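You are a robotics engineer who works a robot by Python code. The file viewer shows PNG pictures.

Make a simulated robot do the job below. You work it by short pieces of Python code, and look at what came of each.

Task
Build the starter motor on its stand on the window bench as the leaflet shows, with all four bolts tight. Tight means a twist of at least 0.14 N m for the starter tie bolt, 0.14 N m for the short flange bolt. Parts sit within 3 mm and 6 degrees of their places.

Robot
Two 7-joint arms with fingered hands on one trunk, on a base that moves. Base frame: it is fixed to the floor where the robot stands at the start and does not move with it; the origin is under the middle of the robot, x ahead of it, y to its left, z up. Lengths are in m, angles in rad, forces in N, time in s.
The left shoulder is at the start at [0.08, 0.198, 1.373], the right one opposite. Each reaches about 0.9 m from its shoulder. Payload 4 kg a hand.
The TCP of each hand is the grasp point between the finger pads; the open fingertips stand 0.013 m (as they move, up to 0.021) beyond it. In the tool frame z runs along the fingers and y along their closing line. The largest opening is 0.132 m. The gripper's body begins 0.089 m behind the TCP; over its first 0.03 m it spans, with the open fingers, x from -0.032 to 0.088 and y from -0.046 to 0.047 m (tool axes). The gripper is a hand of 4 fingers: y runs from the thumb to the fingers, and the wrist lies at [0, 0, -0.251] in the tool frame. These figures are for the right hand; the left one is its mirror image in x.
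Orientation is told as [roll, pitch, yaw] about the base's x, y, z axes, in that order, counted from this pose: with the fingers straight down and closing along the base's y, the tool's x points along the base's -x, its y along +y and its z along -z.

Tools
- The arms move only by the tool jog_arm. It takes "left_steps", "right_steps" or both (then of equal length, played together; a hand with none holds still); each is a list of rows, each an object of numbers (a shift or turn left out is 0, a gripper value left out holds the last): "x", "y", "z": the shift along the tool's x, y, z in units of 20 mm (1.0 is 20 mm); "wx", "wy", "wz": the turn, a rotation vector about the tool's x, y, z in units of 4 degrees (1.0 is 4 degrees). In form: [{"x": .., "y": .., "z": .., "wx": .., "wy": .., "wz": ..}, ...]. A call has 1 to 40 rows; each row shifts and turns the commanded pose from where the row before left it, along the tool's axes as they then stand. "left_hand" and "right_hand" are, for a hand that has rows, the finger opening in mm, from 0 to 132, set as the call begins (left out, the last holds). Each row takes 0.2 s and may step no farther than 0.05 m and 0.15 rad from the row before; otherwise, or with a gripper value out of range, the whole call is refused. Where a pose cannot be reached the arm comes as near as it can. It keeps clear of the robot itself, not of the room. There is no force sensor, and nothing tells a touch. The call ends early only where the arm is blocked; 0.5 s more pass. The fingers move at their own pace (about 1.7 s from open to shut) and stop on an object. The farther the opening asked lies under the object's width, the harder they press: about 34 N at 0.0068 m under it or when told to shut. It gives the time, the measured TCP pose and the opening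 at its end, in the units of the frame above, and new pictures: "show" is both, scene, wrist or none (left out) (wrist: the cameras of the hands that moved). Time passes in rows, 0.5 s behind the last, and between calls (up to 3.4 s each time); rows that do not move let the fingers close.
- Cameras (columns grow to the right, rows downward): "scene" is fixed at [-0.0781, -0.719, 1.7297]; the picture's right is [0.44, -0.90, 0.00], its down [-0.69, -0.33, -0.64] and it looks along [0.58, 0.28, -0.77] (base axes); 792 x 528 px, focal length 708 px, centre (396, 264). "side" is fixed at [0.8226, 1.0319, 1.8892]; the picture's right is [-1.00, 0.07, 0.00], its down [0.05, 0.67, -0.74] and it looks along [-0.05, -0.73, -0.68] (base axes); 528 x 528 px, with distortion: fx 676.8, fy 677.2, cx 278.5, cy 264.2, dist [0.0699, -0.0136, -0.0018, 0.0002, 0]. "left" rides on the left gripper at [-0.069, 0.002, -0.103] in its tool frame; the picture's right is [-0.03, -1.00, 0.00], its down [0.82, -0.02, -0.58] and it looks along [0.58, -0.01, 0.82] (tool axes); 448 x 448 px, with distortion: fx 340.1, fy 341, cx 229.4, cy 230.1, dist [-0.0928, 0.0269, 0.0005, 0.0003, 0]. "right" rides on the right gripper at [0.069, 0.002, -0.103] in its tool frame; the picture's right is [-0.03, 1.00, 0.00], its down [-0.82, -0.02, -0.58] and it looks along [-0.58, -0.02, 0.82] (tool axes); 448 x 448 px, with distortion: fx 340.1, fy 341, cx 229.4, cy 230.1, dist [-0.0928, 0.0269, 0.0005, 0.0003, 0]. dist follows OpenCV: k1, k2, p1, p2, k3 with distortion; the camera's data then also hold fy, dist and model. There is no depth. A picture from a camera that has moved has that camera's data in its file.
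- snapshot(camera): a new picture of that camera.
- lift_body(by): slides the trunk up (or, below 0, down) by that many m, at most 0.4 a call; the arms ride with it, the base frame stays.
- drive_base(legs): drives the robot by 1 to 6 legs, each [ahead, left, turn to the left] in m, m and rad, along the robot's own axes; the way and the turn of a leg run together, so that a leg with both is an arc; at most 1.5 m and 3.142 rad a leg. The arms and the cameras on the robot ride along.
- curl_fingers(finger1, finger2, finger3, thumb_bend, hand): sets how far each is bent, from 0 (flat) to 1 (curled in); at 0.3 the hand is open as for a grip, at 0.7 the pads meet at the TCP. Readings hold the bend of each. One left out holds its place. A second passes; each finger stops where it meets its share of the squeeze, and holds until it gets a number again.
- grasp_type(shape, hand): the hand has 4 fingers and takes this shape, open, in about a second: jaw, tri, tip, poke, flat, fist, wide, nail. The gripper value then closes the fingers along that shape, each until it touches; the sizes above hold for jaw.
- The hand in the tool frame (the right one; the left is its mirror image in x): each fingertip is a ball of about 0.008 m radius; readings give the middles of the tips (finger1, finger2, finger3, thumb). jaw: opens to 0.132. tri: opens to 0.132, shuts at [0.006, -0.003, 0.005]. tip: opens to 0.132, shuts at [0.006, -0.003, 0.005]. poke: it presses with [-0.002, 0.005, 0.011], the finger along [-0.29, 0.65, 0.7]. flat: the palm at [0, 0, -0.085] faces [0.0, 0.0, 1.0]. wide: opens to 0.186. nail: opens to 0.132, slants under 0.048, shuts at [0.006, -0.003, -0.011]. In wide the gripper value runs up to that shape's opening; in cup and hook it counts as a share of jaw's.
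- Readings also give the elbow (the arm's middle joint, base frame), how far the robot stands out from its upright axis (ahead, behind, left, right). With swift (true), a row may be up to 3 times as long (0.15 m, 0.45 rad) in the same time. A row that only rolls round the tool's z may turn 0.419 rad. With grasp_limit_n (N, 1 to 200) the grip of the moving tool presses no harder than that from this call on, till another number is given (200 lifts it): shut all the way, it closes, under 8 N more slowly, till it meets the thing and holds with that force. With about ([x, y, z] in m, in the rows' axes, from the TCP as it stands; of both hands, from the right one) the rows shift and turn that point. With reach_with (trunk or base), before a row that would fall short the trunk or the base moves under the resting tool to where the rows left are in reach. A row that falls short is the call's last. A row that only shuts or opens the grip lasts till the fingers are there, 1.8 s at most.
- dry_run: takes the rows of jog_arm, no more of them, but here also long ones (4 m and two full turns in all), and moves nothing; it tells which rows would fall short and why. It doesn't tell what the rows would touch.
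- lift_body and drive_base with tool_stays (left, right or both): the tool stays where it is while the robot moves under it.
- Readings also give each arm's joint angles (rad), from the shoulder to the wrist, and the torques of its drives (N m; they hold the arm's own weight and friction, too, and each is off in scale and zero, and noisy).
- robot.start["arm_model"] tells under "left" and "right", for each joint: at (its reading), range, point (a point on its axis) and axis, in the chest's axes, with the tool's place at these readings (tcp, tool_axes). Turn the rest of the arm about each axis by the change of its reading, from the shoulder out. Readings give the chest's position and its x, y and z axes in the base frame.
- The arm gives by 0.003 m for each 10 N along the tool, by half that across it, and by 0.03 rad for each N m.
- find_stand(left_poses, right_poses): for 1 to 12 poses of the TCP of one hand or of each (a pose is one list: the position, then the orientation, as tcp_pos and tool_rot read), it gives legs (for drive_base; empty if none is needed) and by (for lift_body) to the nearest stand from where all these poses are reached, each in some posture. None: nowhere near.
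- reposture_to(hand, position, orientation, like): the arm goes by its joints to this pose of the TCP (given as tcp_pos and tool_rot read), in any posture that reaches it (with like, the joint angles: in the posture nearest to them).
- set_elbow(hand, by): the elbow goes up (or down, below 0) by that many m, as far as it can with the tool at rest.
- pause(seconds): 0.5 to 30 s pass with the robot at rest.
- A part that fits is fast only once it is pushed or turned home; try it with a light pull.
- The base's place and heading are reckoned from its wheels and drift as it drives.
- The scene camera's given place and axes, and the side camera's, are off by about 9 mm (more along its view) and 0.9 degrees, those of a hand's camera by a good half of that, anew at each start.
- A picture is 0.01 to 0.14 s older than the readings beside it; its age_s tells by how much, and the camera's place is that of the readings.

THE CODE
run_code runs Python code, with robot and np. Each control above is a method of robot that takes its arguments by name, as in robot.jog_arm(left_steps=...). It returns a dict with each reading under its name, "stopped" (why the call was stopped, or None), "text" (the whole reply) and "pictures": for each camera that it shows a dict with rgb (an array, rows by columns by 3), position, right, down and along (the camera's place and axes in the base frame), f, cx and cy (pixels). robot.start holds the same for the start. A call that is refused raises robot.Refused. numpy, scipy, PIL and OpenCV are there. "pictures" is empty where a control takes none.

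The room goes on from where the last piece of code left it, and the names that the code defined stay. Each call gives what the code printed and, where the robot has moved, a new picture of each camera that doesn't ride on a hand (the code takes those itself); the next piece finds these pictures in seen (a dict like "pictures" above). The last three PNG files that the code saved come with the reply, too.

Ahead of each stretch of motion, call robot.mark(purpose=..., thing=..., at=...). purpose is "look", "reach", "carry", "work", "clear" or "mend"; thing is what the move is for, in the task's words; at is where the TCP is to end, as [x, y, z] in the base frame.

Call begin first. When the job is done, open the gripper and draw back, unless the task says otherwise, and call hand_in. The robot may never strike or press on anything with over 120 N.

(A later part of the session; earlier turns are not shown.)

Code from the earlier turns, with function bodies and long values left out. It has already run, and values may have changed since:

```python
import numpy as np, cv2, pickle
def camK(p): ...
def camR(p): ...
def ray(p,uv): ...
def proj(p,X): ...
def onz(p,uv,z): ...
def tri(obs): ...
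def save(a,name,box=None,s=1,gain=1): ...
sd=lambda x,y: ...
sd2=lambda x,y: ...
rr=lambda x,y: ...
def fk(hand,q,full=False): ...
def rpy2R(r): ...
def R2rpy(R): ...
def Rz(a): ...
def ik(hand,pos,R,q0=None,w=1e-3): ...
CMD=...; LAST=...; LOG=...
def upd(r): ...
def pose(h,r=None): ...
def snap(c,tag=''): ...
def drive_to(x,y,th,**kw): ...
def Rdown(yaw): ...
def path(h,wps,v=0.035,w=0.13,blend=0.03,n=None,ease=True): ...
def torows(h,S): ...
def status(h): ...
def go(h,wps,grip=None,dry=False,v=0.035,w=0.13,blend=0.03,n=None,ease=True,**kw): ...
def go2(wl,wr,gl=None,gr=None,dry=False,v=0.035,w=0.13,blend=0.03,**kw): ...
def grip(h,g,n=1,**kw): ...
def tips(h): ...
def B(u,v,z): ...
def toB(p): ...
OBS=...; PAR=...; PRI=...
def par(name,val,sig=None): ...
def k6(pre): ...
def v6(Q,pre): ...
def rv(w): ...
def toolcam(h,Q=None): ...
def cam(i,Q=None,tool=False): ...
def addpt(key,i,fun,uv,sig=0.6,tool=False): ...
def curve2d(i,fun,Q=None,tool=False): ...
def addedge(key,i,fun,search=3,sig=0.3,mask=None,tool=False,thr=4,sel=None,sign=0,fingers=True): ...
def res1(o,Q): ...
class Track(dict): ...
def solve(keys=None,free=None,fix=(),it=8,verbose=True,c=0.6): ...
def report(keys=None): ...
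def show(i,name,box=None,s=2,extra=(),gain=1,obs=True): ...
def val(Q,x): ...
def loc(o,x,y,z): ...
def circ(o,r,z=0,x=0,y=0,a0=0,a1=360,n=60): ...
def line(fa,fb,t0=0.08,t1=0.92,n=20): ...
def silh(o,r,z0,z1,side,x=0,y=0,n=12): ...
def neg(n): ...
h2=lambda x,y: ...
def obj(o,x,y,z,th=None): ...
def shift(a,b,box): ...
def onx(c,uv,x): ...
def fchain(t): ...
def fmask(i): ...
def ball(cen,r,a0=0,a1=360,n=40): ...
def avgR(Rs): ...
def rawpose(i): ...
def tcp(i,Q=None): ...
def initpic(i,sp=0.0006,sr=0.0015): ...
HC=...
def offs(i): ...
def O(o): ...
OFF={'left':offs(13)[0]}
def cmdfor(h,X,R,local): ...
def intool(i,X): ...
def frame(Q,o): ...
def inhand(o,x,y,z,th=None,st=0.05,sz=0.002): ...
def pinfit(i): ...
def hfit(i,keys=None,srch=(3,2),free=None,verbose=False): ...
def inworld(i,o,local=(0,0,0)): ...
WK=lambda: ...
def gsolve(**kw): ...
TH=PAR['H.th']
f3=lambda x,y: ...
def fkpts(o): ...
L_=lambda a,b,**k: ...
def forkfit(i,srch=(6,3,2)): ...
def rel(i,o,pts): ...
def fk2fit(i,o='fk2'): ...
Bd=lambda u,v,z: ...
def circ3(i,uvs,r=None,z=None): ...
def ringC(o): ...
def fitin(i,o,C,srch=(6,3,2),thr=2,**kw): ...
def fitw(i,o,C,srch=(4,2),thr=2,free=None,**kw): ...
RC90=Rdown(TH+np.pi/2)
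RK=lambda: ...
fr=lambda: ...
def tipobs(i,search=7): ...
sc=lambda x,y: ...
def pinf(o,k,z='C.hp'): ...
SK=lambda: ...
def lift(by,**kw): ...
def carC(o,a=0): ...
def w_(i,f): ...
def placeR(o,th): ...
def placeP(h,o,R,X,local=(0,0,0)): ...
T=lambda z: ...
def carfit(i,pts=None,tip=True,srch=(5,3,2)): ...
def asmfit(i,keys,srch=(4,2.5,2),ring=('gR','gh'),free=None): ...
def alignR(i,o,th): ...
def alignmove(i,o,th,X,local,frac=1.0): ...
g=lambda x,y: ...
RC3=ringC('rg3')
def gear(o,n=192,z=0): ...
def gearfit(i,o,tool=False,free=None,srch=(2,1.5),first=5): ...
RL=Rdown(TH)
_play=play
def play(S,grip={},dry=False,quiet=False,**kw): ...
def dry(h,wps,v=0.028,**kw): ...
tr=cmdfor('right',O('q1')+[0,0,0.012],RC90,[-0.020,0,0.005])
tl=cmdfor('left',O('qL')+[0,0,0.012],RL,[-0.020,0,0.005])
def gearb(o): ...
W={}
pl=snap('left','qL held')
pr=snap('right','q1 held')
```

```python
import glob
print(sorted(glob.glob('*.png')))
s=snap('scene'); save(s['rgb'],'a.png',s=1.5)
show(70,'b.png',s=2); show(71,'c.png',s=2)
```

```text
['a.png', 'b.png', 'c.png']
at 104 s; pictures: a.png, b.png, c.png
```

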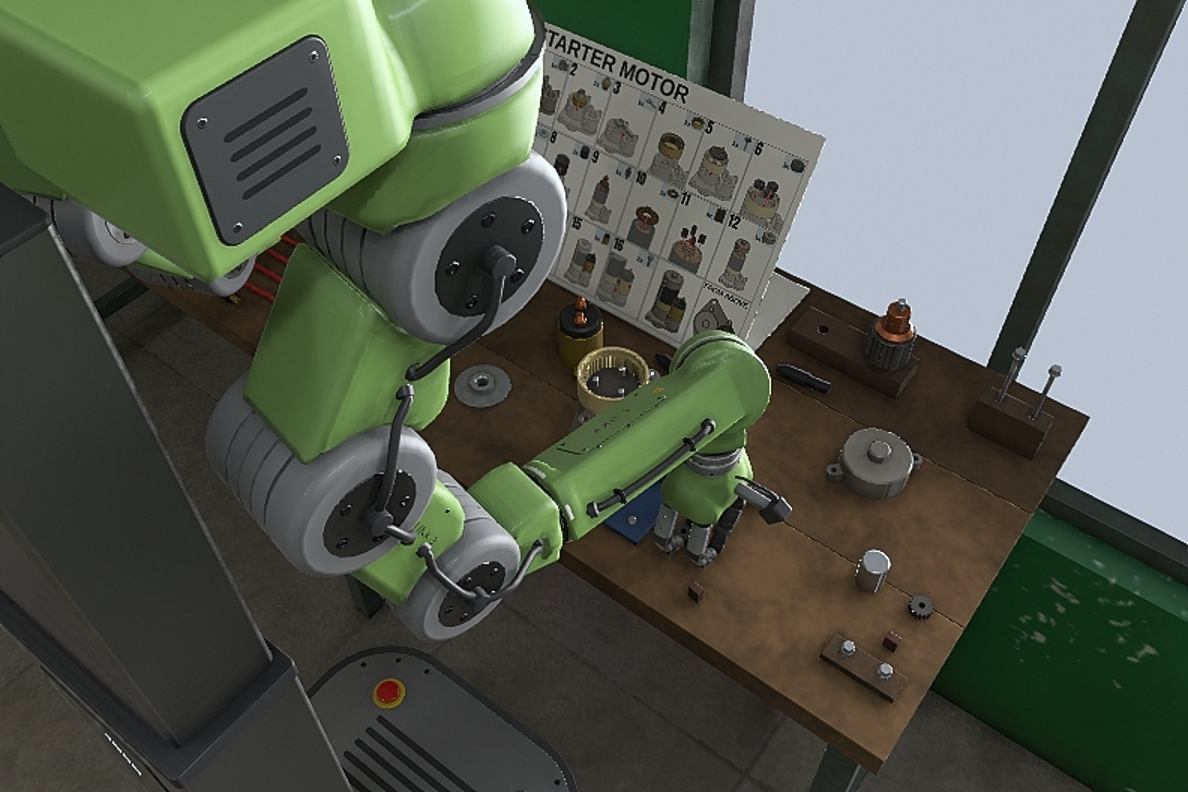

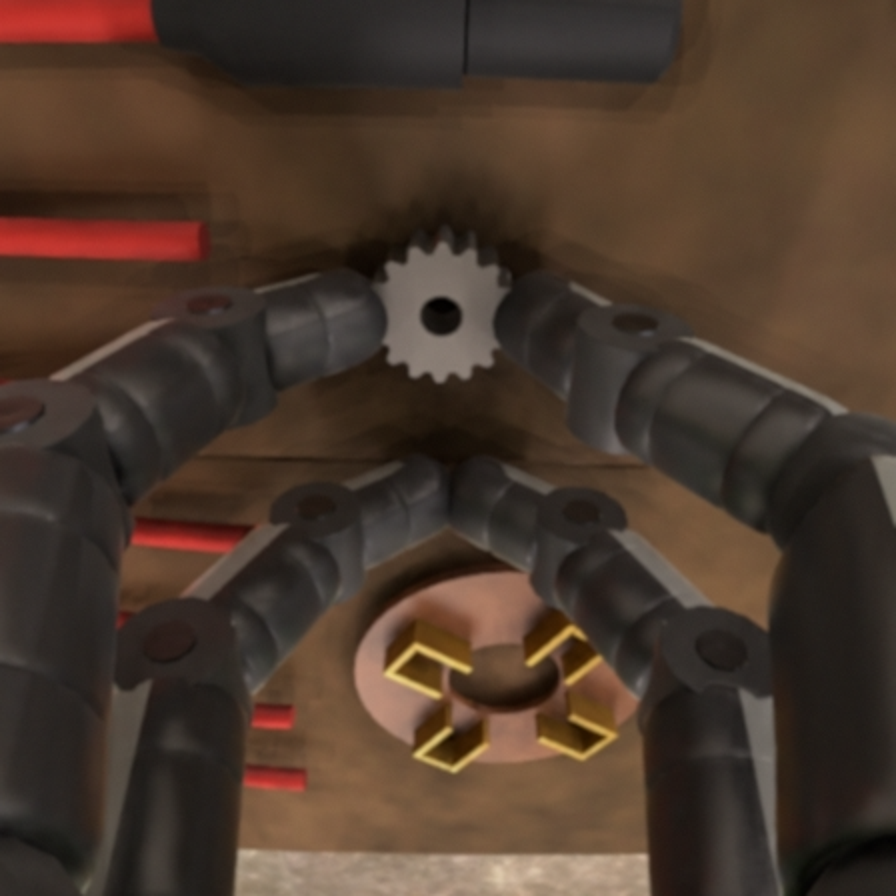

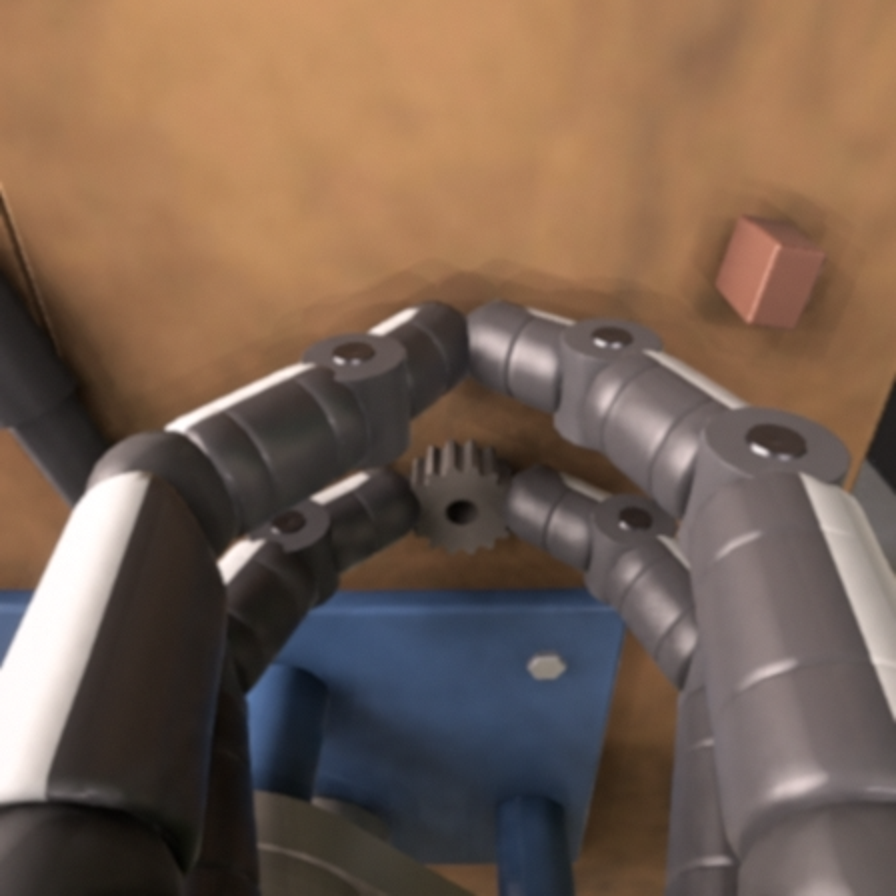

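```python
robot.mark(purpose='carry',thing='planet gears',at=[float(x) for x in B(0,0,0.925)])
up=np.array([0,0,0.03])
r=go2([(CMD['left'][0]+up,None)],[(CMD['right'][0]+up,None)],v=0.008)
pl=snap('left','qL lifted'); pr=snap('right','q1 lifted'); tips('left'); tips('right')
for p,o in((pl,'hqL'),(pr,'hq1')):
    inhand(o,-0.020,0.001,0.004,0.0,st=0.1,sz=0.001); PAR[o+'.tx']=0
def gearT(o,n=192):
    return gear(o,n)
for p,o in((pl,'hqL'),(pr,'hq1')): gearfit(p['id'],o,tool=True)
show(pl['id'],'a.png',box=(150,90,300,240),s=6); show(pr['id'],'b.png',box=(160,180,310,330),s=6,gain=1.5)
```

```text
left pos [0.739  0.0077 0.8042] rpy [-0.001  0.001 -0.203] | meas-cmd mm [-0.6 -1.  -0.6] mrad [-0.8  1.2  0. ] w 0.0104 t 106.0
right pos [ 0.5221 -0.5509  0.8037] rpy [0.    0.001 1.365] | meas-cmd mm [ 1.6  0.9 -0.9] mrad [-1.   0.2 -2.8] w 0.0025 t 106.0
tips [[-17.7, 18.4, 4.6], [17.8, 6.3, 3.4], [17.7, -5.8, 3.1], [-19.8, -15.1, 5.5]] [0.64, 0.71, 0.71, 0.66] tip
tips [[17.7, 8.0, 5.2], [-18.5, 16.6, 4.9], [-17.9, -15.3, 4.8], [19.0, -4.3, 5.4]] [0.7, 0.65, 0.65, 0.7] jaw
hqL.th=-6.21(5.38) hqL.tx=18.00(18.28) hqL.ty=-25.37(16.31) hqL.x=-19.40(0.23) hqL.y=1.72(0.04) hqL.z=3.97(0.57)
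hqLh@73:0.78/20 hqLg@73:0.32/123
hq1.th=-167.53(9.93) hq1.tx=18.38(17.26) hq1.ty=-16.72(15.14) hq1.x=-19.16(0.65) hq1.y=0.28(0.05) hq1.z=3.60(0.80)
hq1h@74:0.21/20 hq1g@74:0.58/62
at 106 s; pictures: scene, side, a.png, b.png
```

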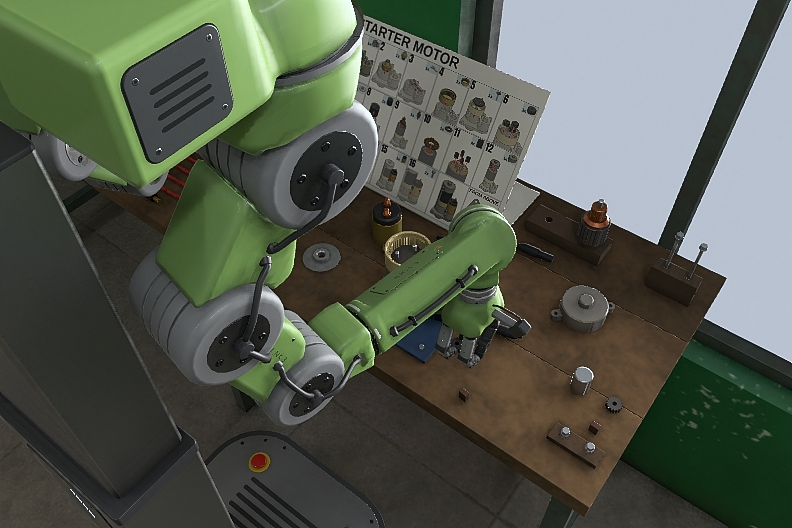

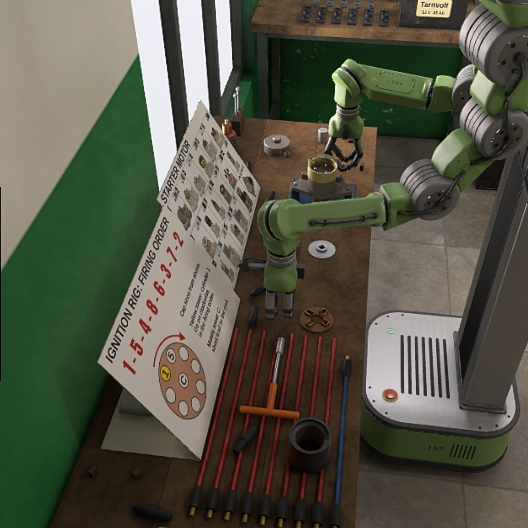

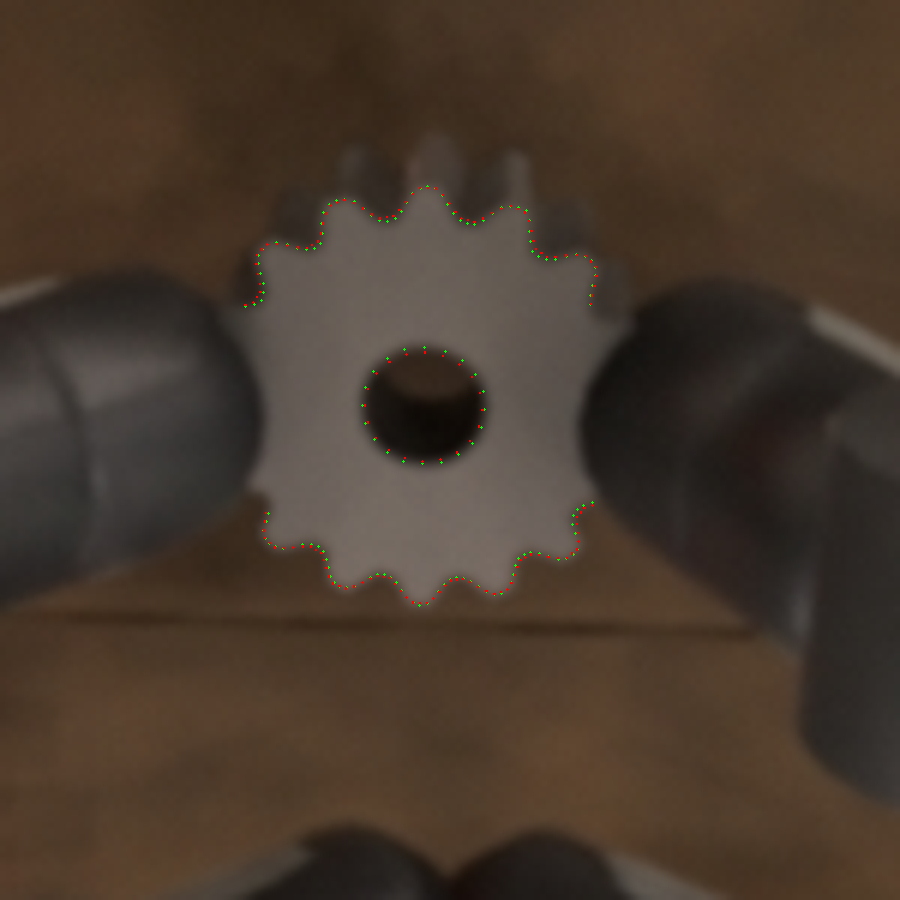

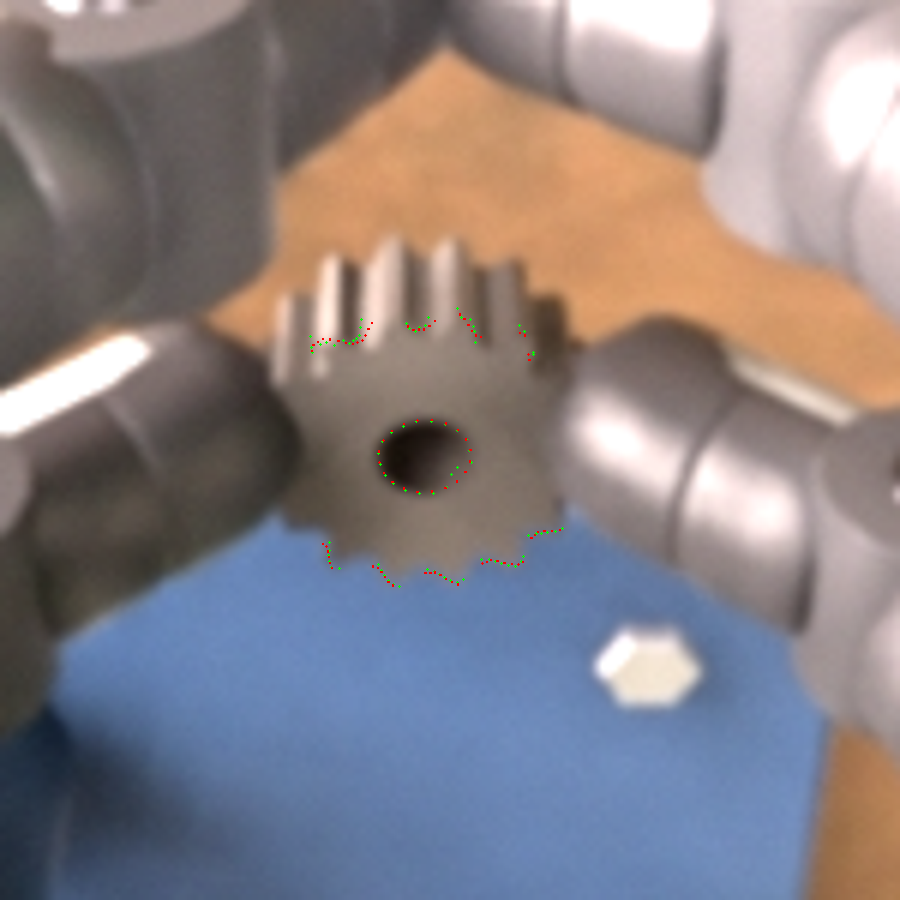

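```python
al=PAR['c2.th']-TH
PIN=[pinf('c2',k)(PAR) for k in range(3)]; print(np.degrees(al),[toB(p)*1000 for p in PIN])
Rr1=Rdown(PAR['c2.th']+2*np.pi/3)
X=PIN[1].copy(); X[2]=0.891+0.0095+0.012
tgt=X-Rr1@np.array([-0.0195,0.0005,0.004]); print(toB(tgt))
wr=[(B(-0.018,-0.16,0.835),None),(B(-0.002,-0.155,0.90),None),(B(0.01,-0.08,0.935),Rdown(TH+np.radians(105))),(tgt+[0,0,0.012],Rr1),(tgt,Rr1)]
wl=[(B(0.04,0.40,0.88),None),(B(0.0,0.30,0.93),Rdown(TH+np.radians(30)))]
dry('right',wr); dry('left',wl)
robot.mark(purpose='carry',thing='planet gear',at=[float(x) for x in tgt])
r=go2(wl,wr,v=0.025)
pr=snap('right','q1 hover'); show(pr['id'],'a.png',s=2,extra=[RC3['gR'],RC3['gri']]+[circ('c2','C.r','C.hp',x=PAR['C.rp']*np.cos(k*2*np.pi/3),y=PAR['C.rp']*np.sin(k*2*np.pi/3),n=12) for k in range(3)])
```

```text
5.331881402956266 [array([ 18.6109,   1.9528, 880.3203]), array([-10.5633,  15.3518, 880.3203]), array([ -7.5801, -16.6134, 880.3203])]
[ 0.0011 -0.0003  0.9165]
14 every row is in reach
10 every row is in reach
left pos [ 0.6607 -0.1185  0.9311] rpy [0.002 0.004 0.32 ] | meas-cmd mm [-0.7 -0.6  1.1] mrad [ 0.6  4.4 -0.6] w 0.0105 t 109.4
right pos [ 0.6017 -0.4116  0.9173] rpy [0.001 0.    1.985] | meas-cmd mm [-0.2  0.6  0.8] mrad [-0.4  0.9  0.6] w 0.0025 t 109.4
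at 109 s; pictures: scene, side, a.png
```

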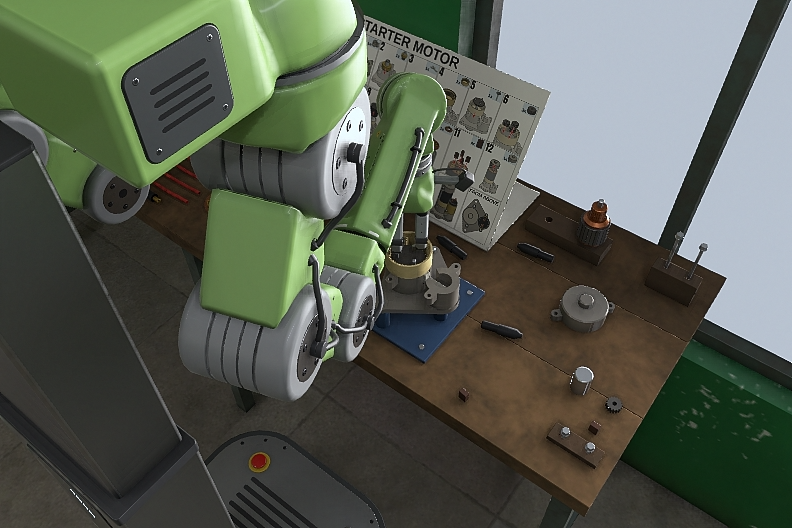

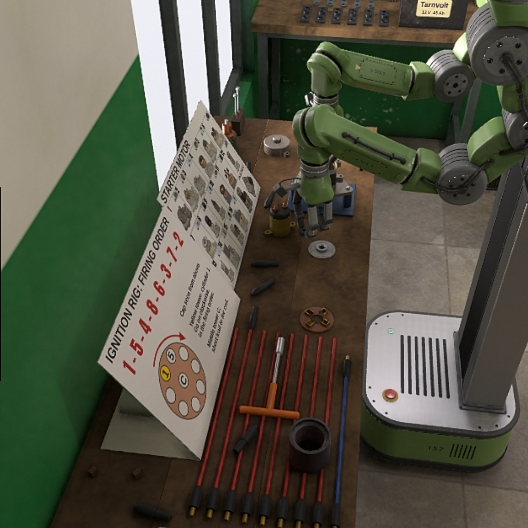

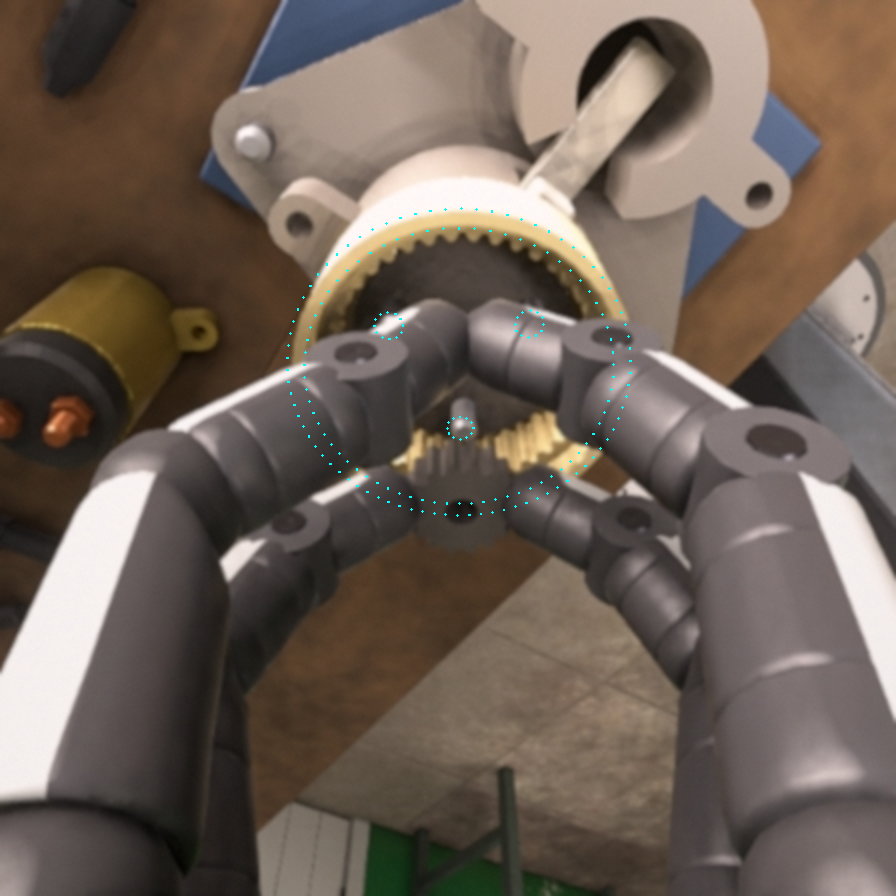

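```python
i=pr['id']; initpic(i)
def fit3(i,keys,ring=('gR','gri'),srch=(3,2,2),extra={}):
    initpic(i)
    for s in srch:
        for k in keys: addedge(k,i,HC[k],search=s)
        for k in ring: addedge('rg3'+k,i,RC3[k],search=s,thr=3)
        for k,f in extra.items(): addedge(k,i,f,search=s,thr=3)
        ks=[k for k in OBS if k[1]==i and not OBS[k]['tool']]; solve(ks,free=['p%d'%i],verbose=False)
    report(ks); print('pic corr',v6(PAR,'p%d'%i)*1000,'off',offs(i)[0]*1000,offs(i)[1]*1000)
print(list(HC.keys()))
fit3(i,['r4','hF','sN','esN','eF','lF1','lF-1','lsN1','lsN-1'])
# planet in hand, with the bottom teeth as well
def gearbT(o,n=192):
    return gear(o,n,z=PAR['Q.h'])
PAR['hq1.th']=-0.1675+np.pi/16*0.5
show(i,'a.png',s=2)
show(i,'b.png',box=(170,180,300,290),s=7,gain=1.7,extra=[circ('c2','C.r','C.hp',x=PAR['C.rp']*np.cos(k*2*np.pi/3),y=PAR['C.rp']*np.sin(k*2*np.pi/3),n=12) for k in range(3)]+[(circ('hq1','Q.rh',n=20),True)])
```

```text
['r1a', 'r1b', 'r1c', 'r2', 'r3', 'r4', 'hF', 'hN', 'sF', 'sN', 'eF', 'eN', 'esF', 'esN', 'lF1', 'lF-1', 'lN1', 'lN-1', 'lsF1', 'lsF-1', 'lsN1', 'lsN-1']
r4@75:0.47/35 hF@75:0.20/14 sN@75:0.30/14 esN@75:0.20/12 eF@75:0.41/11 lF1@75:0.72/4 lF-1@75:0.04/6 lsN1@75:0.44/6 lsN-1@75:0.19/6 rg3gR@75:0.25/27 rg3gri@75:2.12/16
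pic corr [ 1.2677 -0.0168  0.1012  0.0525  0.6117 -0.6323] off [ 1.0981 -0.6225  1.4614] [-0.6393  1.441  -0.2123]
at 109 s; pictures: a.png, b.png
```

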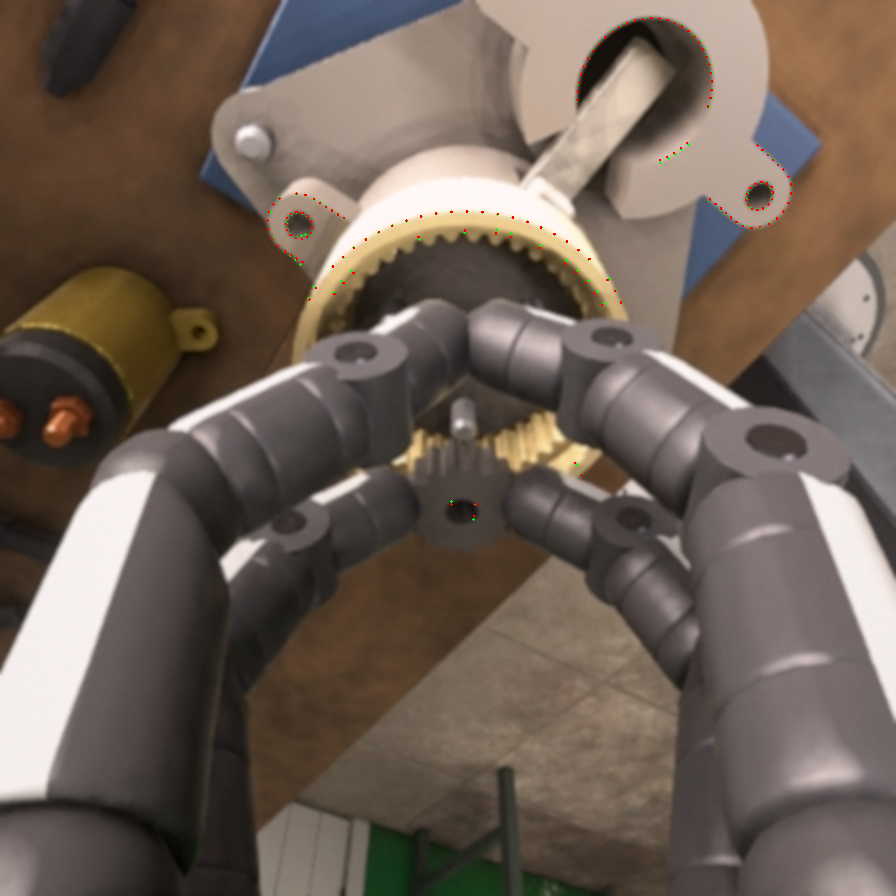

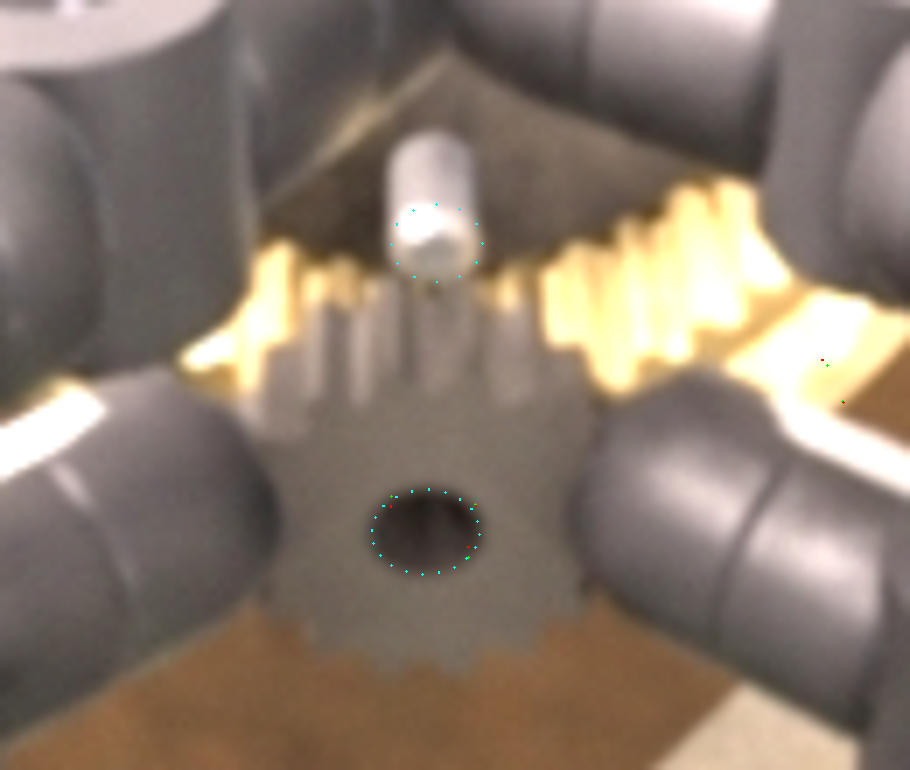

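```python
def rect(i,cen,z,half=0.045,n=900,gain=1.0,tool=False,ax=None):
    # top view in the bench frame: right = -v, up = +u
    g=(np.arange(n)+0.5)/n*2*half-half; U,V=np.meshgrid(-g,-g,indexing='ij')
    Rb=Rz(TH) if ax is None else ax
    X=np.array([cen[0],cen[1],z])+np.stack([U,V,0*U],-1).reshape(-1,3)@Rb.T
    uv=proj(cam(i,tool=tool),X).reshape(n,n,2).astype(np.float32)
    return np.clip(cv2.remap(LOG[i]['rgb'],uv[...,0],uv[...,1],cv2.INTER_CUBIC)*float(gain),0,255).astype(np.uint8)
a=rect(75,O('rg3'),0.891-0.007); save(a,'a.png')
a=rect(65,O('rg3'),0.891-0.007); save(a,'b.png')
def polar(i,cen,z,r0,r1,nr=60,na=1440):
    a=np.linspace(0,2*np.pi,na,endpoint=False)+TH; r=np.linspace(r0,r1,nr)
    X=np.stack([cen[0]+r[:,None]*np.cos(a),cen[1]+r[:,None]*np.sin(a),np.full((nr,na),z)],-1).reshape(-1,3)
    uv=proj(cam(i),X).reshape(nr,na,2).astype(np.float32); return cv2.remap(LOG[i]['rgb'],uv[...,0],uv[...,1],cv2.INTER_CUBIC)
save(np.vstack([polar(75,O('rg3'),0.884,0.024,0.036,120),polar(65,O('rg3'),0.884,0.024,0.036,120)]),'c.png')
```

```text
at 109 s; pictures: a.png, b.png, c.png
```

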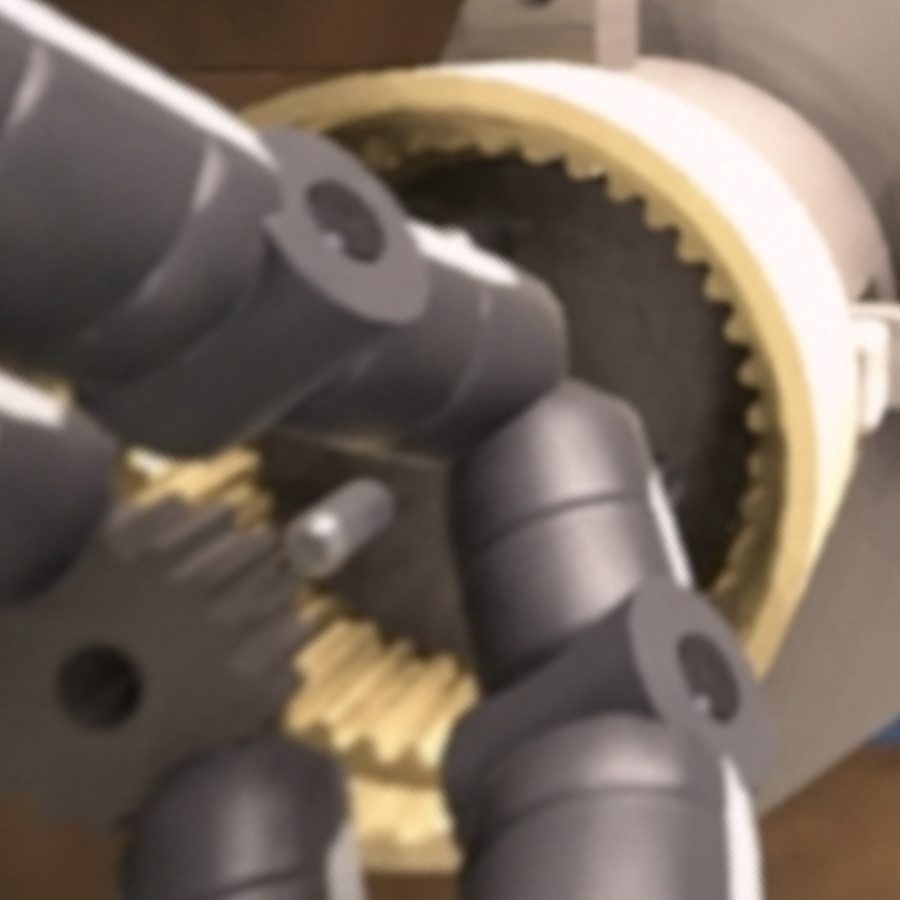

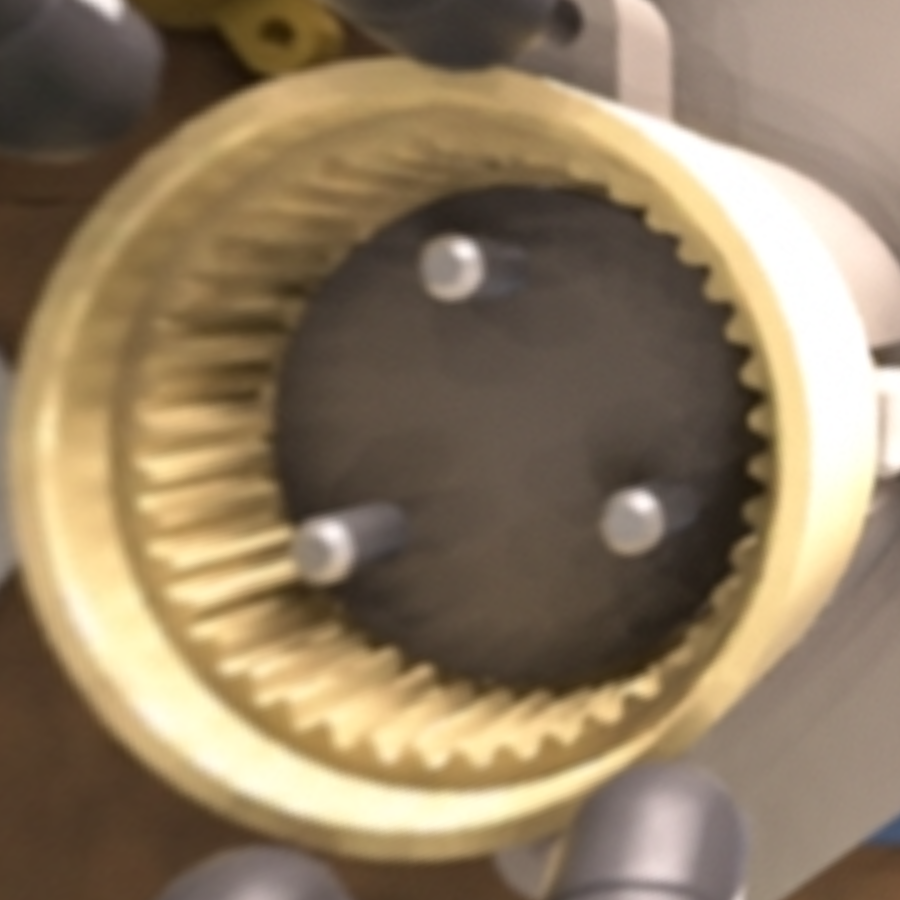

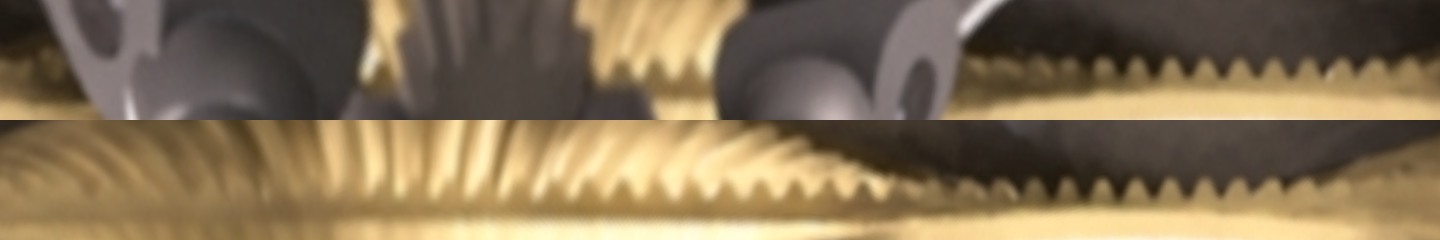

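```python
i=75
PAR['hq1.th']=np.pi/16; PAR['hq1.z']=0.0040; PRI['hq1.z']=(0.004,0.0004); PRI['hq1.tx']=(0,0.02); PRI['hq1.ty']=(0,0.02)
gearfit(74,'hq1',tool=True,first=0)
gearfit(75,'hq1',tool=True,first=0)
print('planet',toB(inworld(i,'hq1'))*1000,'bottom',toB(inworld(i,'hq1',(0,0,0.0095)))*1000,'pin',toB(PIN[1])*1000)
def lowerto(i,o,X,local=(0,0,0)):
    cp,cR=LOG[i]['cmd']; return cp+np.array(X)-inworld(i,o,local)
X=PIN[1].copy(); X[2]=0.8910+0.0005
tgt=lowerto(i,'hq1',X); print(toB(tgt),(tgt-CMD['right'][0])*1000)
robot.mark(purpose='carry',thing='planet gear',at=[float(x) for x in tgt])
mid=tgt+[0,0,0.010]
r=go('right',[(mid,None),(tgt,None)],v=0.005,blend=0.004)
pr=snap('right','q1 low'); i=pr['id']; tips('right')
fit3(i,['r4','hF','sN','esN','eF','lF1','lF-1','lsN1','lsN-1'],ring=('gR',))
gearfit(i,'hq1',tool=True,first=0)
print('planet',toB(inworld(i,'hq1'))*1000,'bottom',toB(inworld(i,'hq1',(0,0,0.0095)))*1000,'pin',toB(PIN[1])*1000)
pinc=[circ('c2','C.r','C.hp',x=PAR['C.rp']*np.cos(k*2*np.pi/3),y=PAR['C.rp']*np.sin(k*2*np.pi/3),n=12) for k in range(3)]
show(i,'a.png',s=2); show(i,'b.png',box=(150,180,310,300),s=6,gain=1.5,extra=pinc)
```

```text
hq1.th=179.72(8.08) hq1.tx=2.71(11.79) hq1.ty=32.03(7.76) hq1.x=-19.71(0.31) hq1.y=0.28(0.05) hq1.z=4.18(0.37)
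hq1h@74:0.24/19 hq1g@74:0.46/99
hq1.th=161.49(8.03) hq1.tx=17.11(11.85) hq1.ty=23.46(7.93) hq1.x=-19.48(0.31) hq1.y=0.35(0.05) hq1.z=4.01(0.38)
hq1h@75:0.39/20 hq1g@75:0.45/95
planet [ -9.2272  15.0335 913.9548] bottom [ -9.4765  15.1301 923.451 ] pin [-10.5633  15.3518 880.3203]
[-0.0002  0.0001  0.894 ] [ -1.2445   0.5812 -22.4548]
right pos [ 0.6015 -0.4113  0.8965] rpy [0.001 0.    1.983] | meas-cmd mm [0.8 0.4 2.5] mrad [-0.4  0.9 -1.4] w 0.0025 t 110.8
tips [[17.7, 8.0, 5.2], [-18.5, 16.6, 4.9], [-17.9, -15.3, 4.8], [19.0, -4.3, 5.4]] [0.7, 0.65, 0.66, 0.7] jaw
r4@76:0.87/38 hF@76:0.15/13 sN@76:0.19/14 esN@76:0.22/12 eF@76:0.19/11 lF1@76:0.09/6 lF-1@76:0.04/6 lsN1@76:0.41/6 lsN-1@76:0.29/6 rg3gR@76:0.30/30
pic corr [ 0.7286 -0.3214  0.2587  0.936   0.3666 -1.327 ] off [ 1.6655 -0.3803  2.0876] [ 0.584   1.4358 -1.6772]
hq1.th=179.33(8.76) hq1.tx=7.03(12.40) hq1.ty=16.55(8.42) hq1.x=-19.39(0.31) hq1.y=0.45(0.05) hq1.z=3.89(0.37)
hq1h@76:0.44/20 hq1g@76:0.67/82
planet [-10.065   15.5924 892.2659] bottom [-10.1958  15.6796 901.7646] pin [-10.5633  15.3518 880.3203]
at 111 s; pictures: scene, side, a.png, b.png
```

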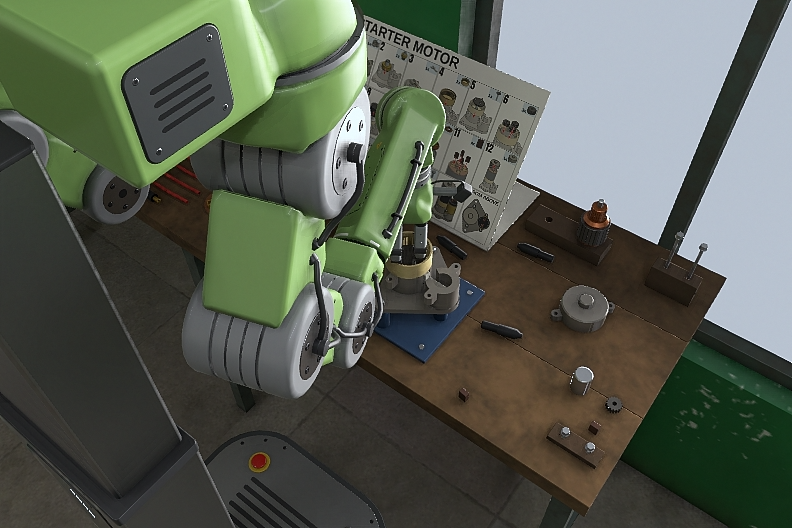

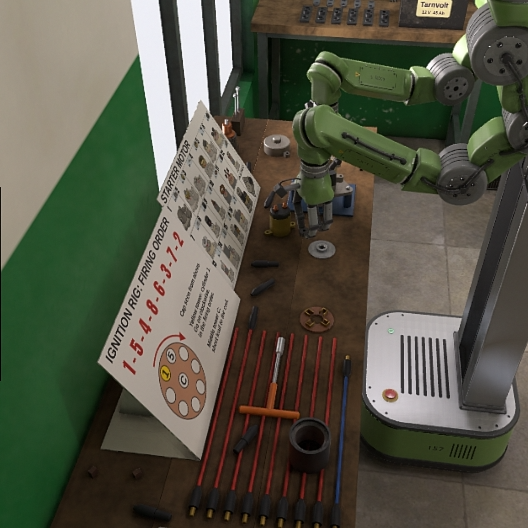

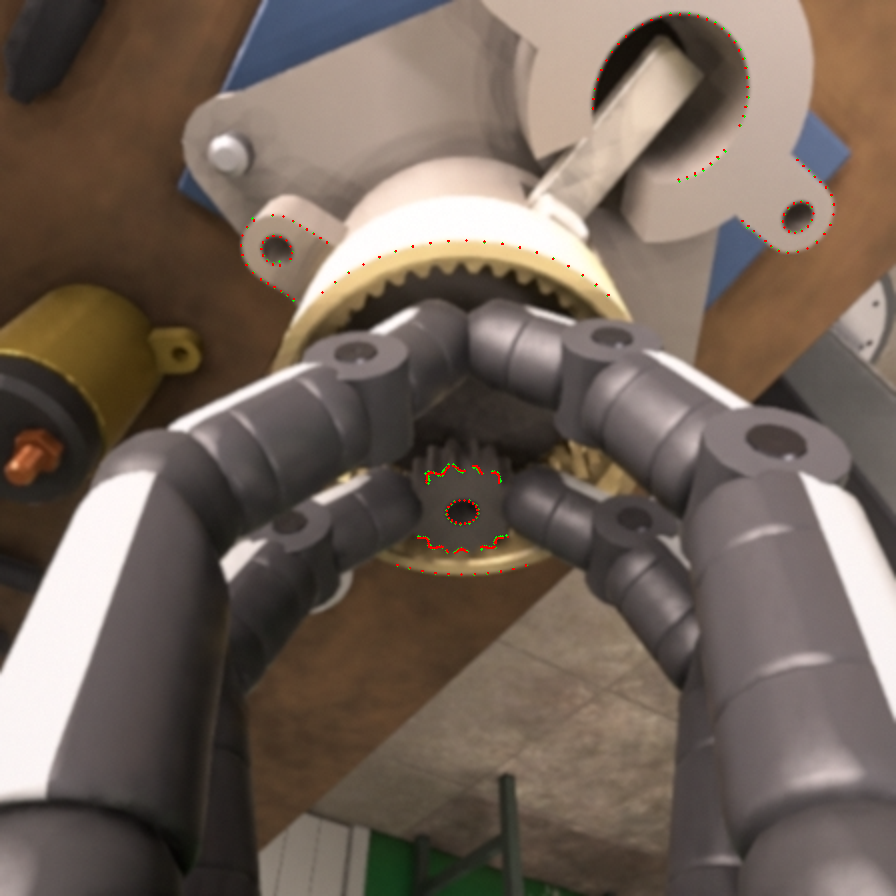

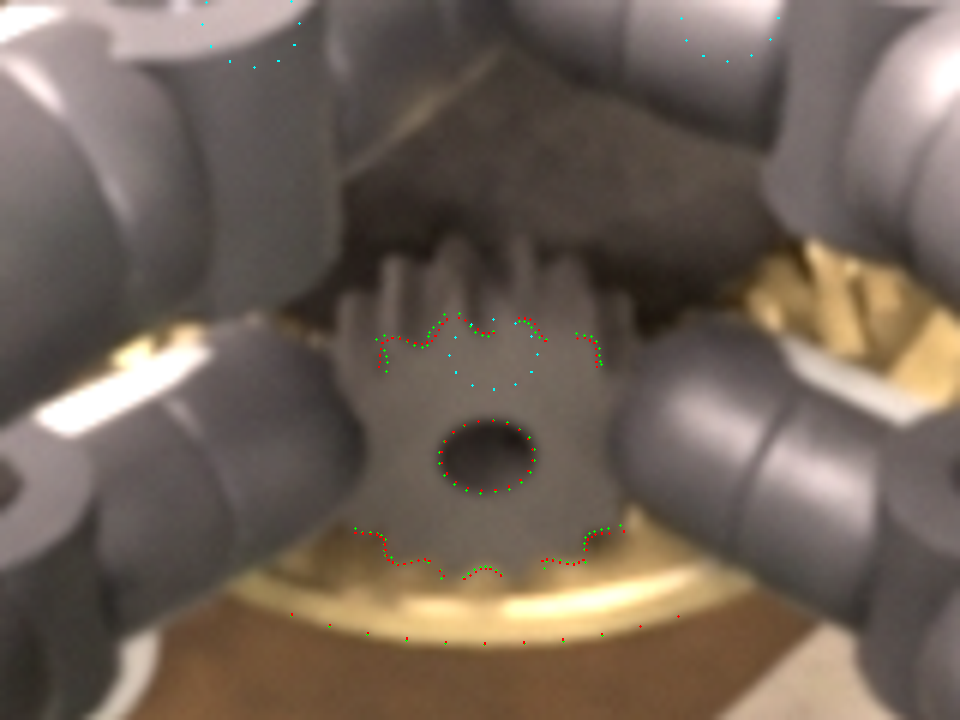

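```python
X=PIN[1].copy(); X[2]=0.8898
tgt=lowerto(i,'hq1',X); print((tgt-CMD['right'][0])*1000)
r=go('right',[(tgt,None)],n=2)
pr=snap('right','q1 on pin'); i=pr['id']; tips('right')
fit3(i,['r4','hF','sN','esN','eF','lF1','lF-1','lsN1','lsN-1'],ring=('gR',))
gearfit(i,'hq1',tool=True,first=0)
d=toB(inworld(i,'hq1'))*1000-toB(PIN[1])*1000; print('planet-pin',d)
if np.hypot(d[0],d[1])<0.6:
    robot.mark(purpose='clear',thing='planet gear',at=[float(x) for x in tgt])
    grip('right',24,n=2)
    pr=snap('right','q1 released'); i=pr['id']
show(i,'a.png',s=2,gain=1.3)
```

```text
[-0.5366 -0.1352 -2.4659]
right pos [ 0.6025 -0.4107  0.8947] rpy [-0.002 -0.001  1.983] | meas-cmd mm [2.3 1.1 3.1] mrad [ 1.7 -1.4 -1.4] w 0.0027 t 111.4
tips [[17.7, 8.0, 5.2], [-18.5, 16.6, 4.9], [-17.6, -15.3, 5.2], [19.0, -4.3, 5.4]] [0.7, 0.65, 0.66, 0.7] jaw
r4@77:0.85/39 hF@77:0.19/14 sN@77:0.16/14 esN@77:0.32/12 eF@77:0.22/11 lF1@77:0.03/5 lF-1@77:0.11/6 lsN1@77:0.34/6 lsN-1@77:0.22/6 rg3gR@77:0.42/32
pic corr [ 0.0714 -0.7753  1.1113  2.3225  0.981   0.4135] off [ 2.6309 -0.7041  3.6294] [ 3.5332  0.072  -0.9905]
hq1.th=183.87(8.05) hq1.tx=14.41(12.62) hq1.ty=27.37(7.89) hq1.x=-19.71(0.31) hq1.y=0.59(0.05) hq1.z=3.97(0.37)
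hq1h@77:0.39/20 hq1g@77:0.54/86
planet-pin [ 0.6963  0.0642 10.9832]
at 111 s; pictures: scene, side, a.png
```

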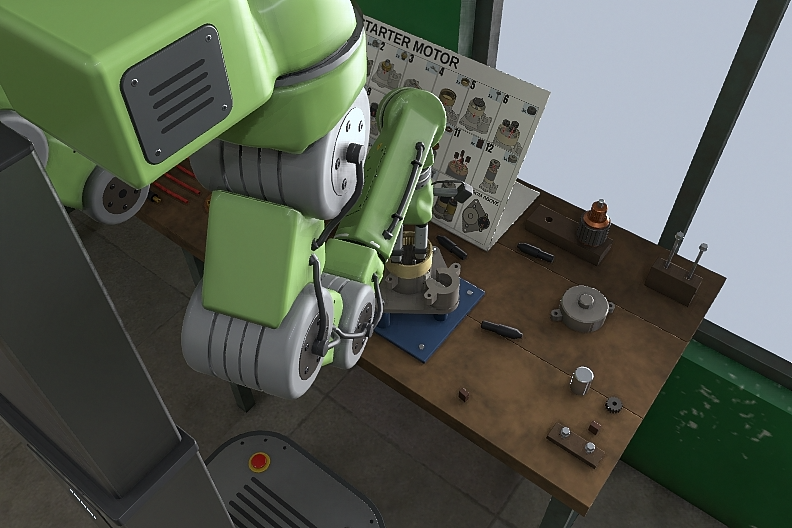

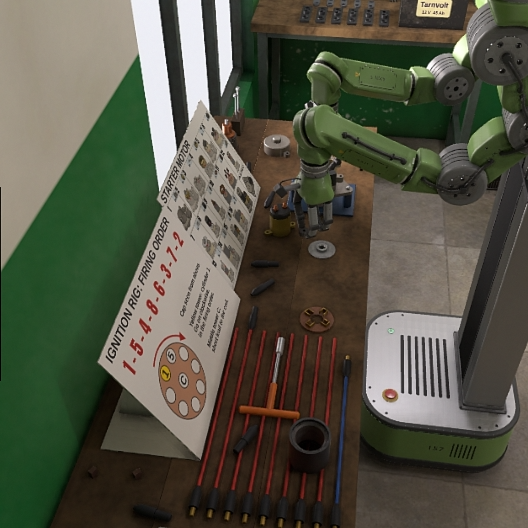

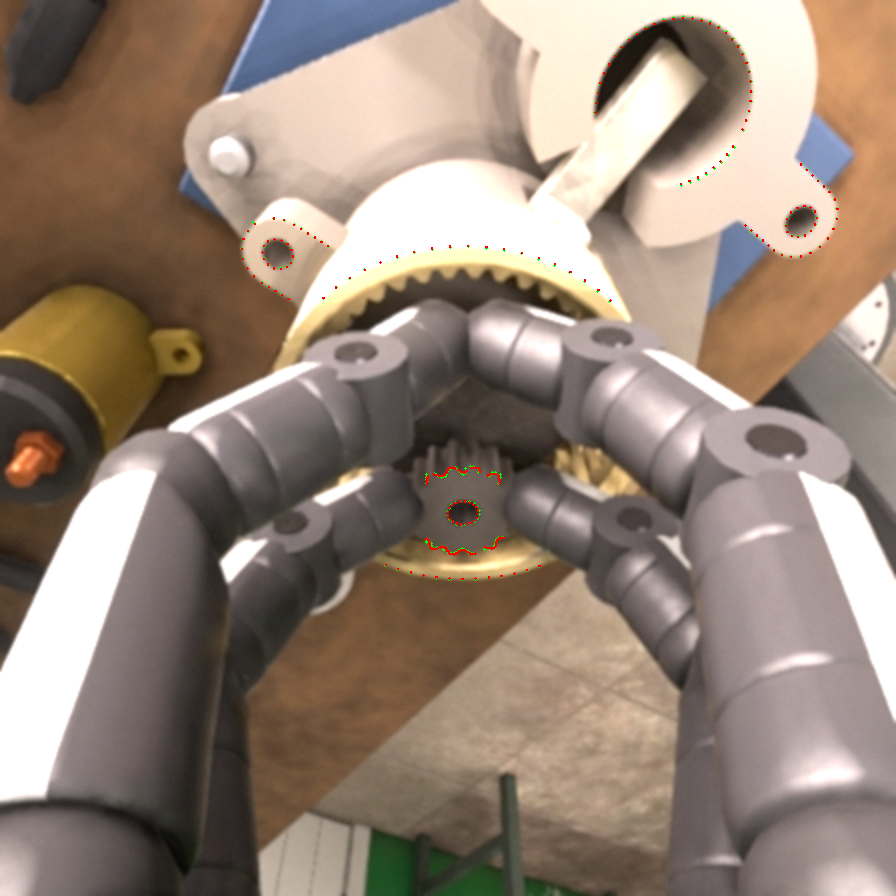

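```python
for j in (75,76,77):
    rd=LOG[j]['read']; print(j,rd['right_joint torques'],rd['right_joint angles'],np.round(np.array(rd['right_fingertips'])*1000,1).tolist())
for p in LOG:
    if p['cam'] in('left','right') and ('ring' in p['tag'] or 'held' in p['tag']): print(p['id'],p['tag'],np.round(np.array(p['read'][p['cam']+'_fingertips'])*1000,1).tolist())
tp,tR=tcp(77)
for t in LOG[77]['read']['right_fingertips']:
    w=tp+tR@np.array(t); d=w-O('rg3'); print(np.round(toB(w)*1000,1),'r',np.hypot(d[0],d[1])*1000,'h',d[2]*1000)
show(77,'a.png',box=(110,190,350,330),s=5,gain=1.4,obs=False,extra=[RC3['gri'],RC3['gR']])
s=snap('scene'); save(s['rgb'],'b.png',box=(360,190,480,310),s=8)
s=snap('side'); save(s['rgb'],'c.png',box=(270,120,390,240),s=8)
```

```text
75 [-0.17, 6.8, 10.01, 6.76, 0.19, 0.03, 0.19] [-0.318, -0.59, 1.154, 1.323, 2.217, 2.419, -1.218] [[17.7, 8.0, 5.2], [-18.5, 16.6, 4.9], [-17.9, -15.3, 4.8], [19.0, -4.3, 5.4]]
76 [-0.81, 6.29, 9.73, 6.26, 0.47, 0.24, 0.1] [-0.321, -0.562, 1.072, 1.335, 2.274, 2.339, -1.159] [[17.7, 8.0, 5.2], [-18.5, 16.6, 4.9], [-17.9, -15.3, 4.8], [19.0, -4.3, 5.4]]
77 [-0.67, 5.23, 7.82, 4.19, 0.46, 0.38, 0.08] [-0.318, -0.559, 1.066, 1.335, 2.281, 2.332, -1.157] [[17.7, 8.0, 5.2], [-18.5, 16.6, 4.9], [-17.6, -15.3, 5.2], [19.0, -4.3, 5.4]]
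18 pin held [[-17.9, 27.0, 8.8], [17.5, 74.3, 5.8], [18.7, -73.5, 6.1], [-18.5, -5.6, 4.6]]
20 pin held [[-17.9, 12.8, 5.8], [17.5, 74.3, 5.8], [18.7, -73.5, 6.1], [-18.2, -20.8, 5.3]]
23 pin held2 [[-17.7, 18.4, 4.7], [18.6, 12.6, 4.8], [18.3, -11.9, 5.2], [-17.3, -18.1, 4.8]]
37 ring view [[-17.7, 59.4, 4.5], [19.3, 59.1, 6.2], [17.7, -60.2, 4.0], [-18.0, -61.1, 4.7]]
38 ring pre [[-17.7, 52.5, 6.5], [18.2, 53.2, 5.8], [17.8, -52.8, 5.1], [-18.3, -52.7, 4.8]]
39 ring lifted [[-18.2, 38.0, 5.0], [18.2, 38.0, 4.7], [17.4, -38.0, 5.2], [-19.3, -38.7, 4.4]]
40 ring hover [[-18.2, 38.0, 5.0], [18.2, 38.0, 4.7], [17.4, -38.0, 5.2], [-19.3, -38.7, 4.4]]
41 ring set [[-18.2, 38.0, 5.0], [18.2, 38.0, 4.7], [17.4, -38.0, 5.2], [-19.3, -38.7, 4.4]]
42 ring set2 [[-18.2, 38.0, 5.0], [18.2, 38.0, 4.7], [17.4, -38.0, 5.2], [-19.3, -38.7, 4.4]]
43 ring let go [[-18.3, 52.0, 4.5], [17.8, 52.7, 4.9], [17.8, -51.7, 4.6], [-19.8, -51.8, 5.9]]
70 qL held [[-17.7, 18.4, 4.6], [17.8, 6.3, 3.4], [17.7, -5.8, 3.1], [-19.8, -15.1, 5.5]]
71 q1 held [[17.7, 8.0, 5.2], [-18.5, 16.6, 4.9], [-17.9, -15.3, 4.8], [19.0, -4.3, 5.4]]
[  5.7 -19.4 889.9] r 20.32119679287791 h -1.0665979556269134
[-22.2   5.2 890.3] r 23.085818361307577 h -0.6600447945204202
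[  4.3  22.9 890.1] r 23.03373204592875 h -0.9198339580528403
[ 16.5 -13.4 889.8] r 21.10441306120108 h -1.2542042586440871
at 111 s; pictures: a.png, b.png, c.png
```

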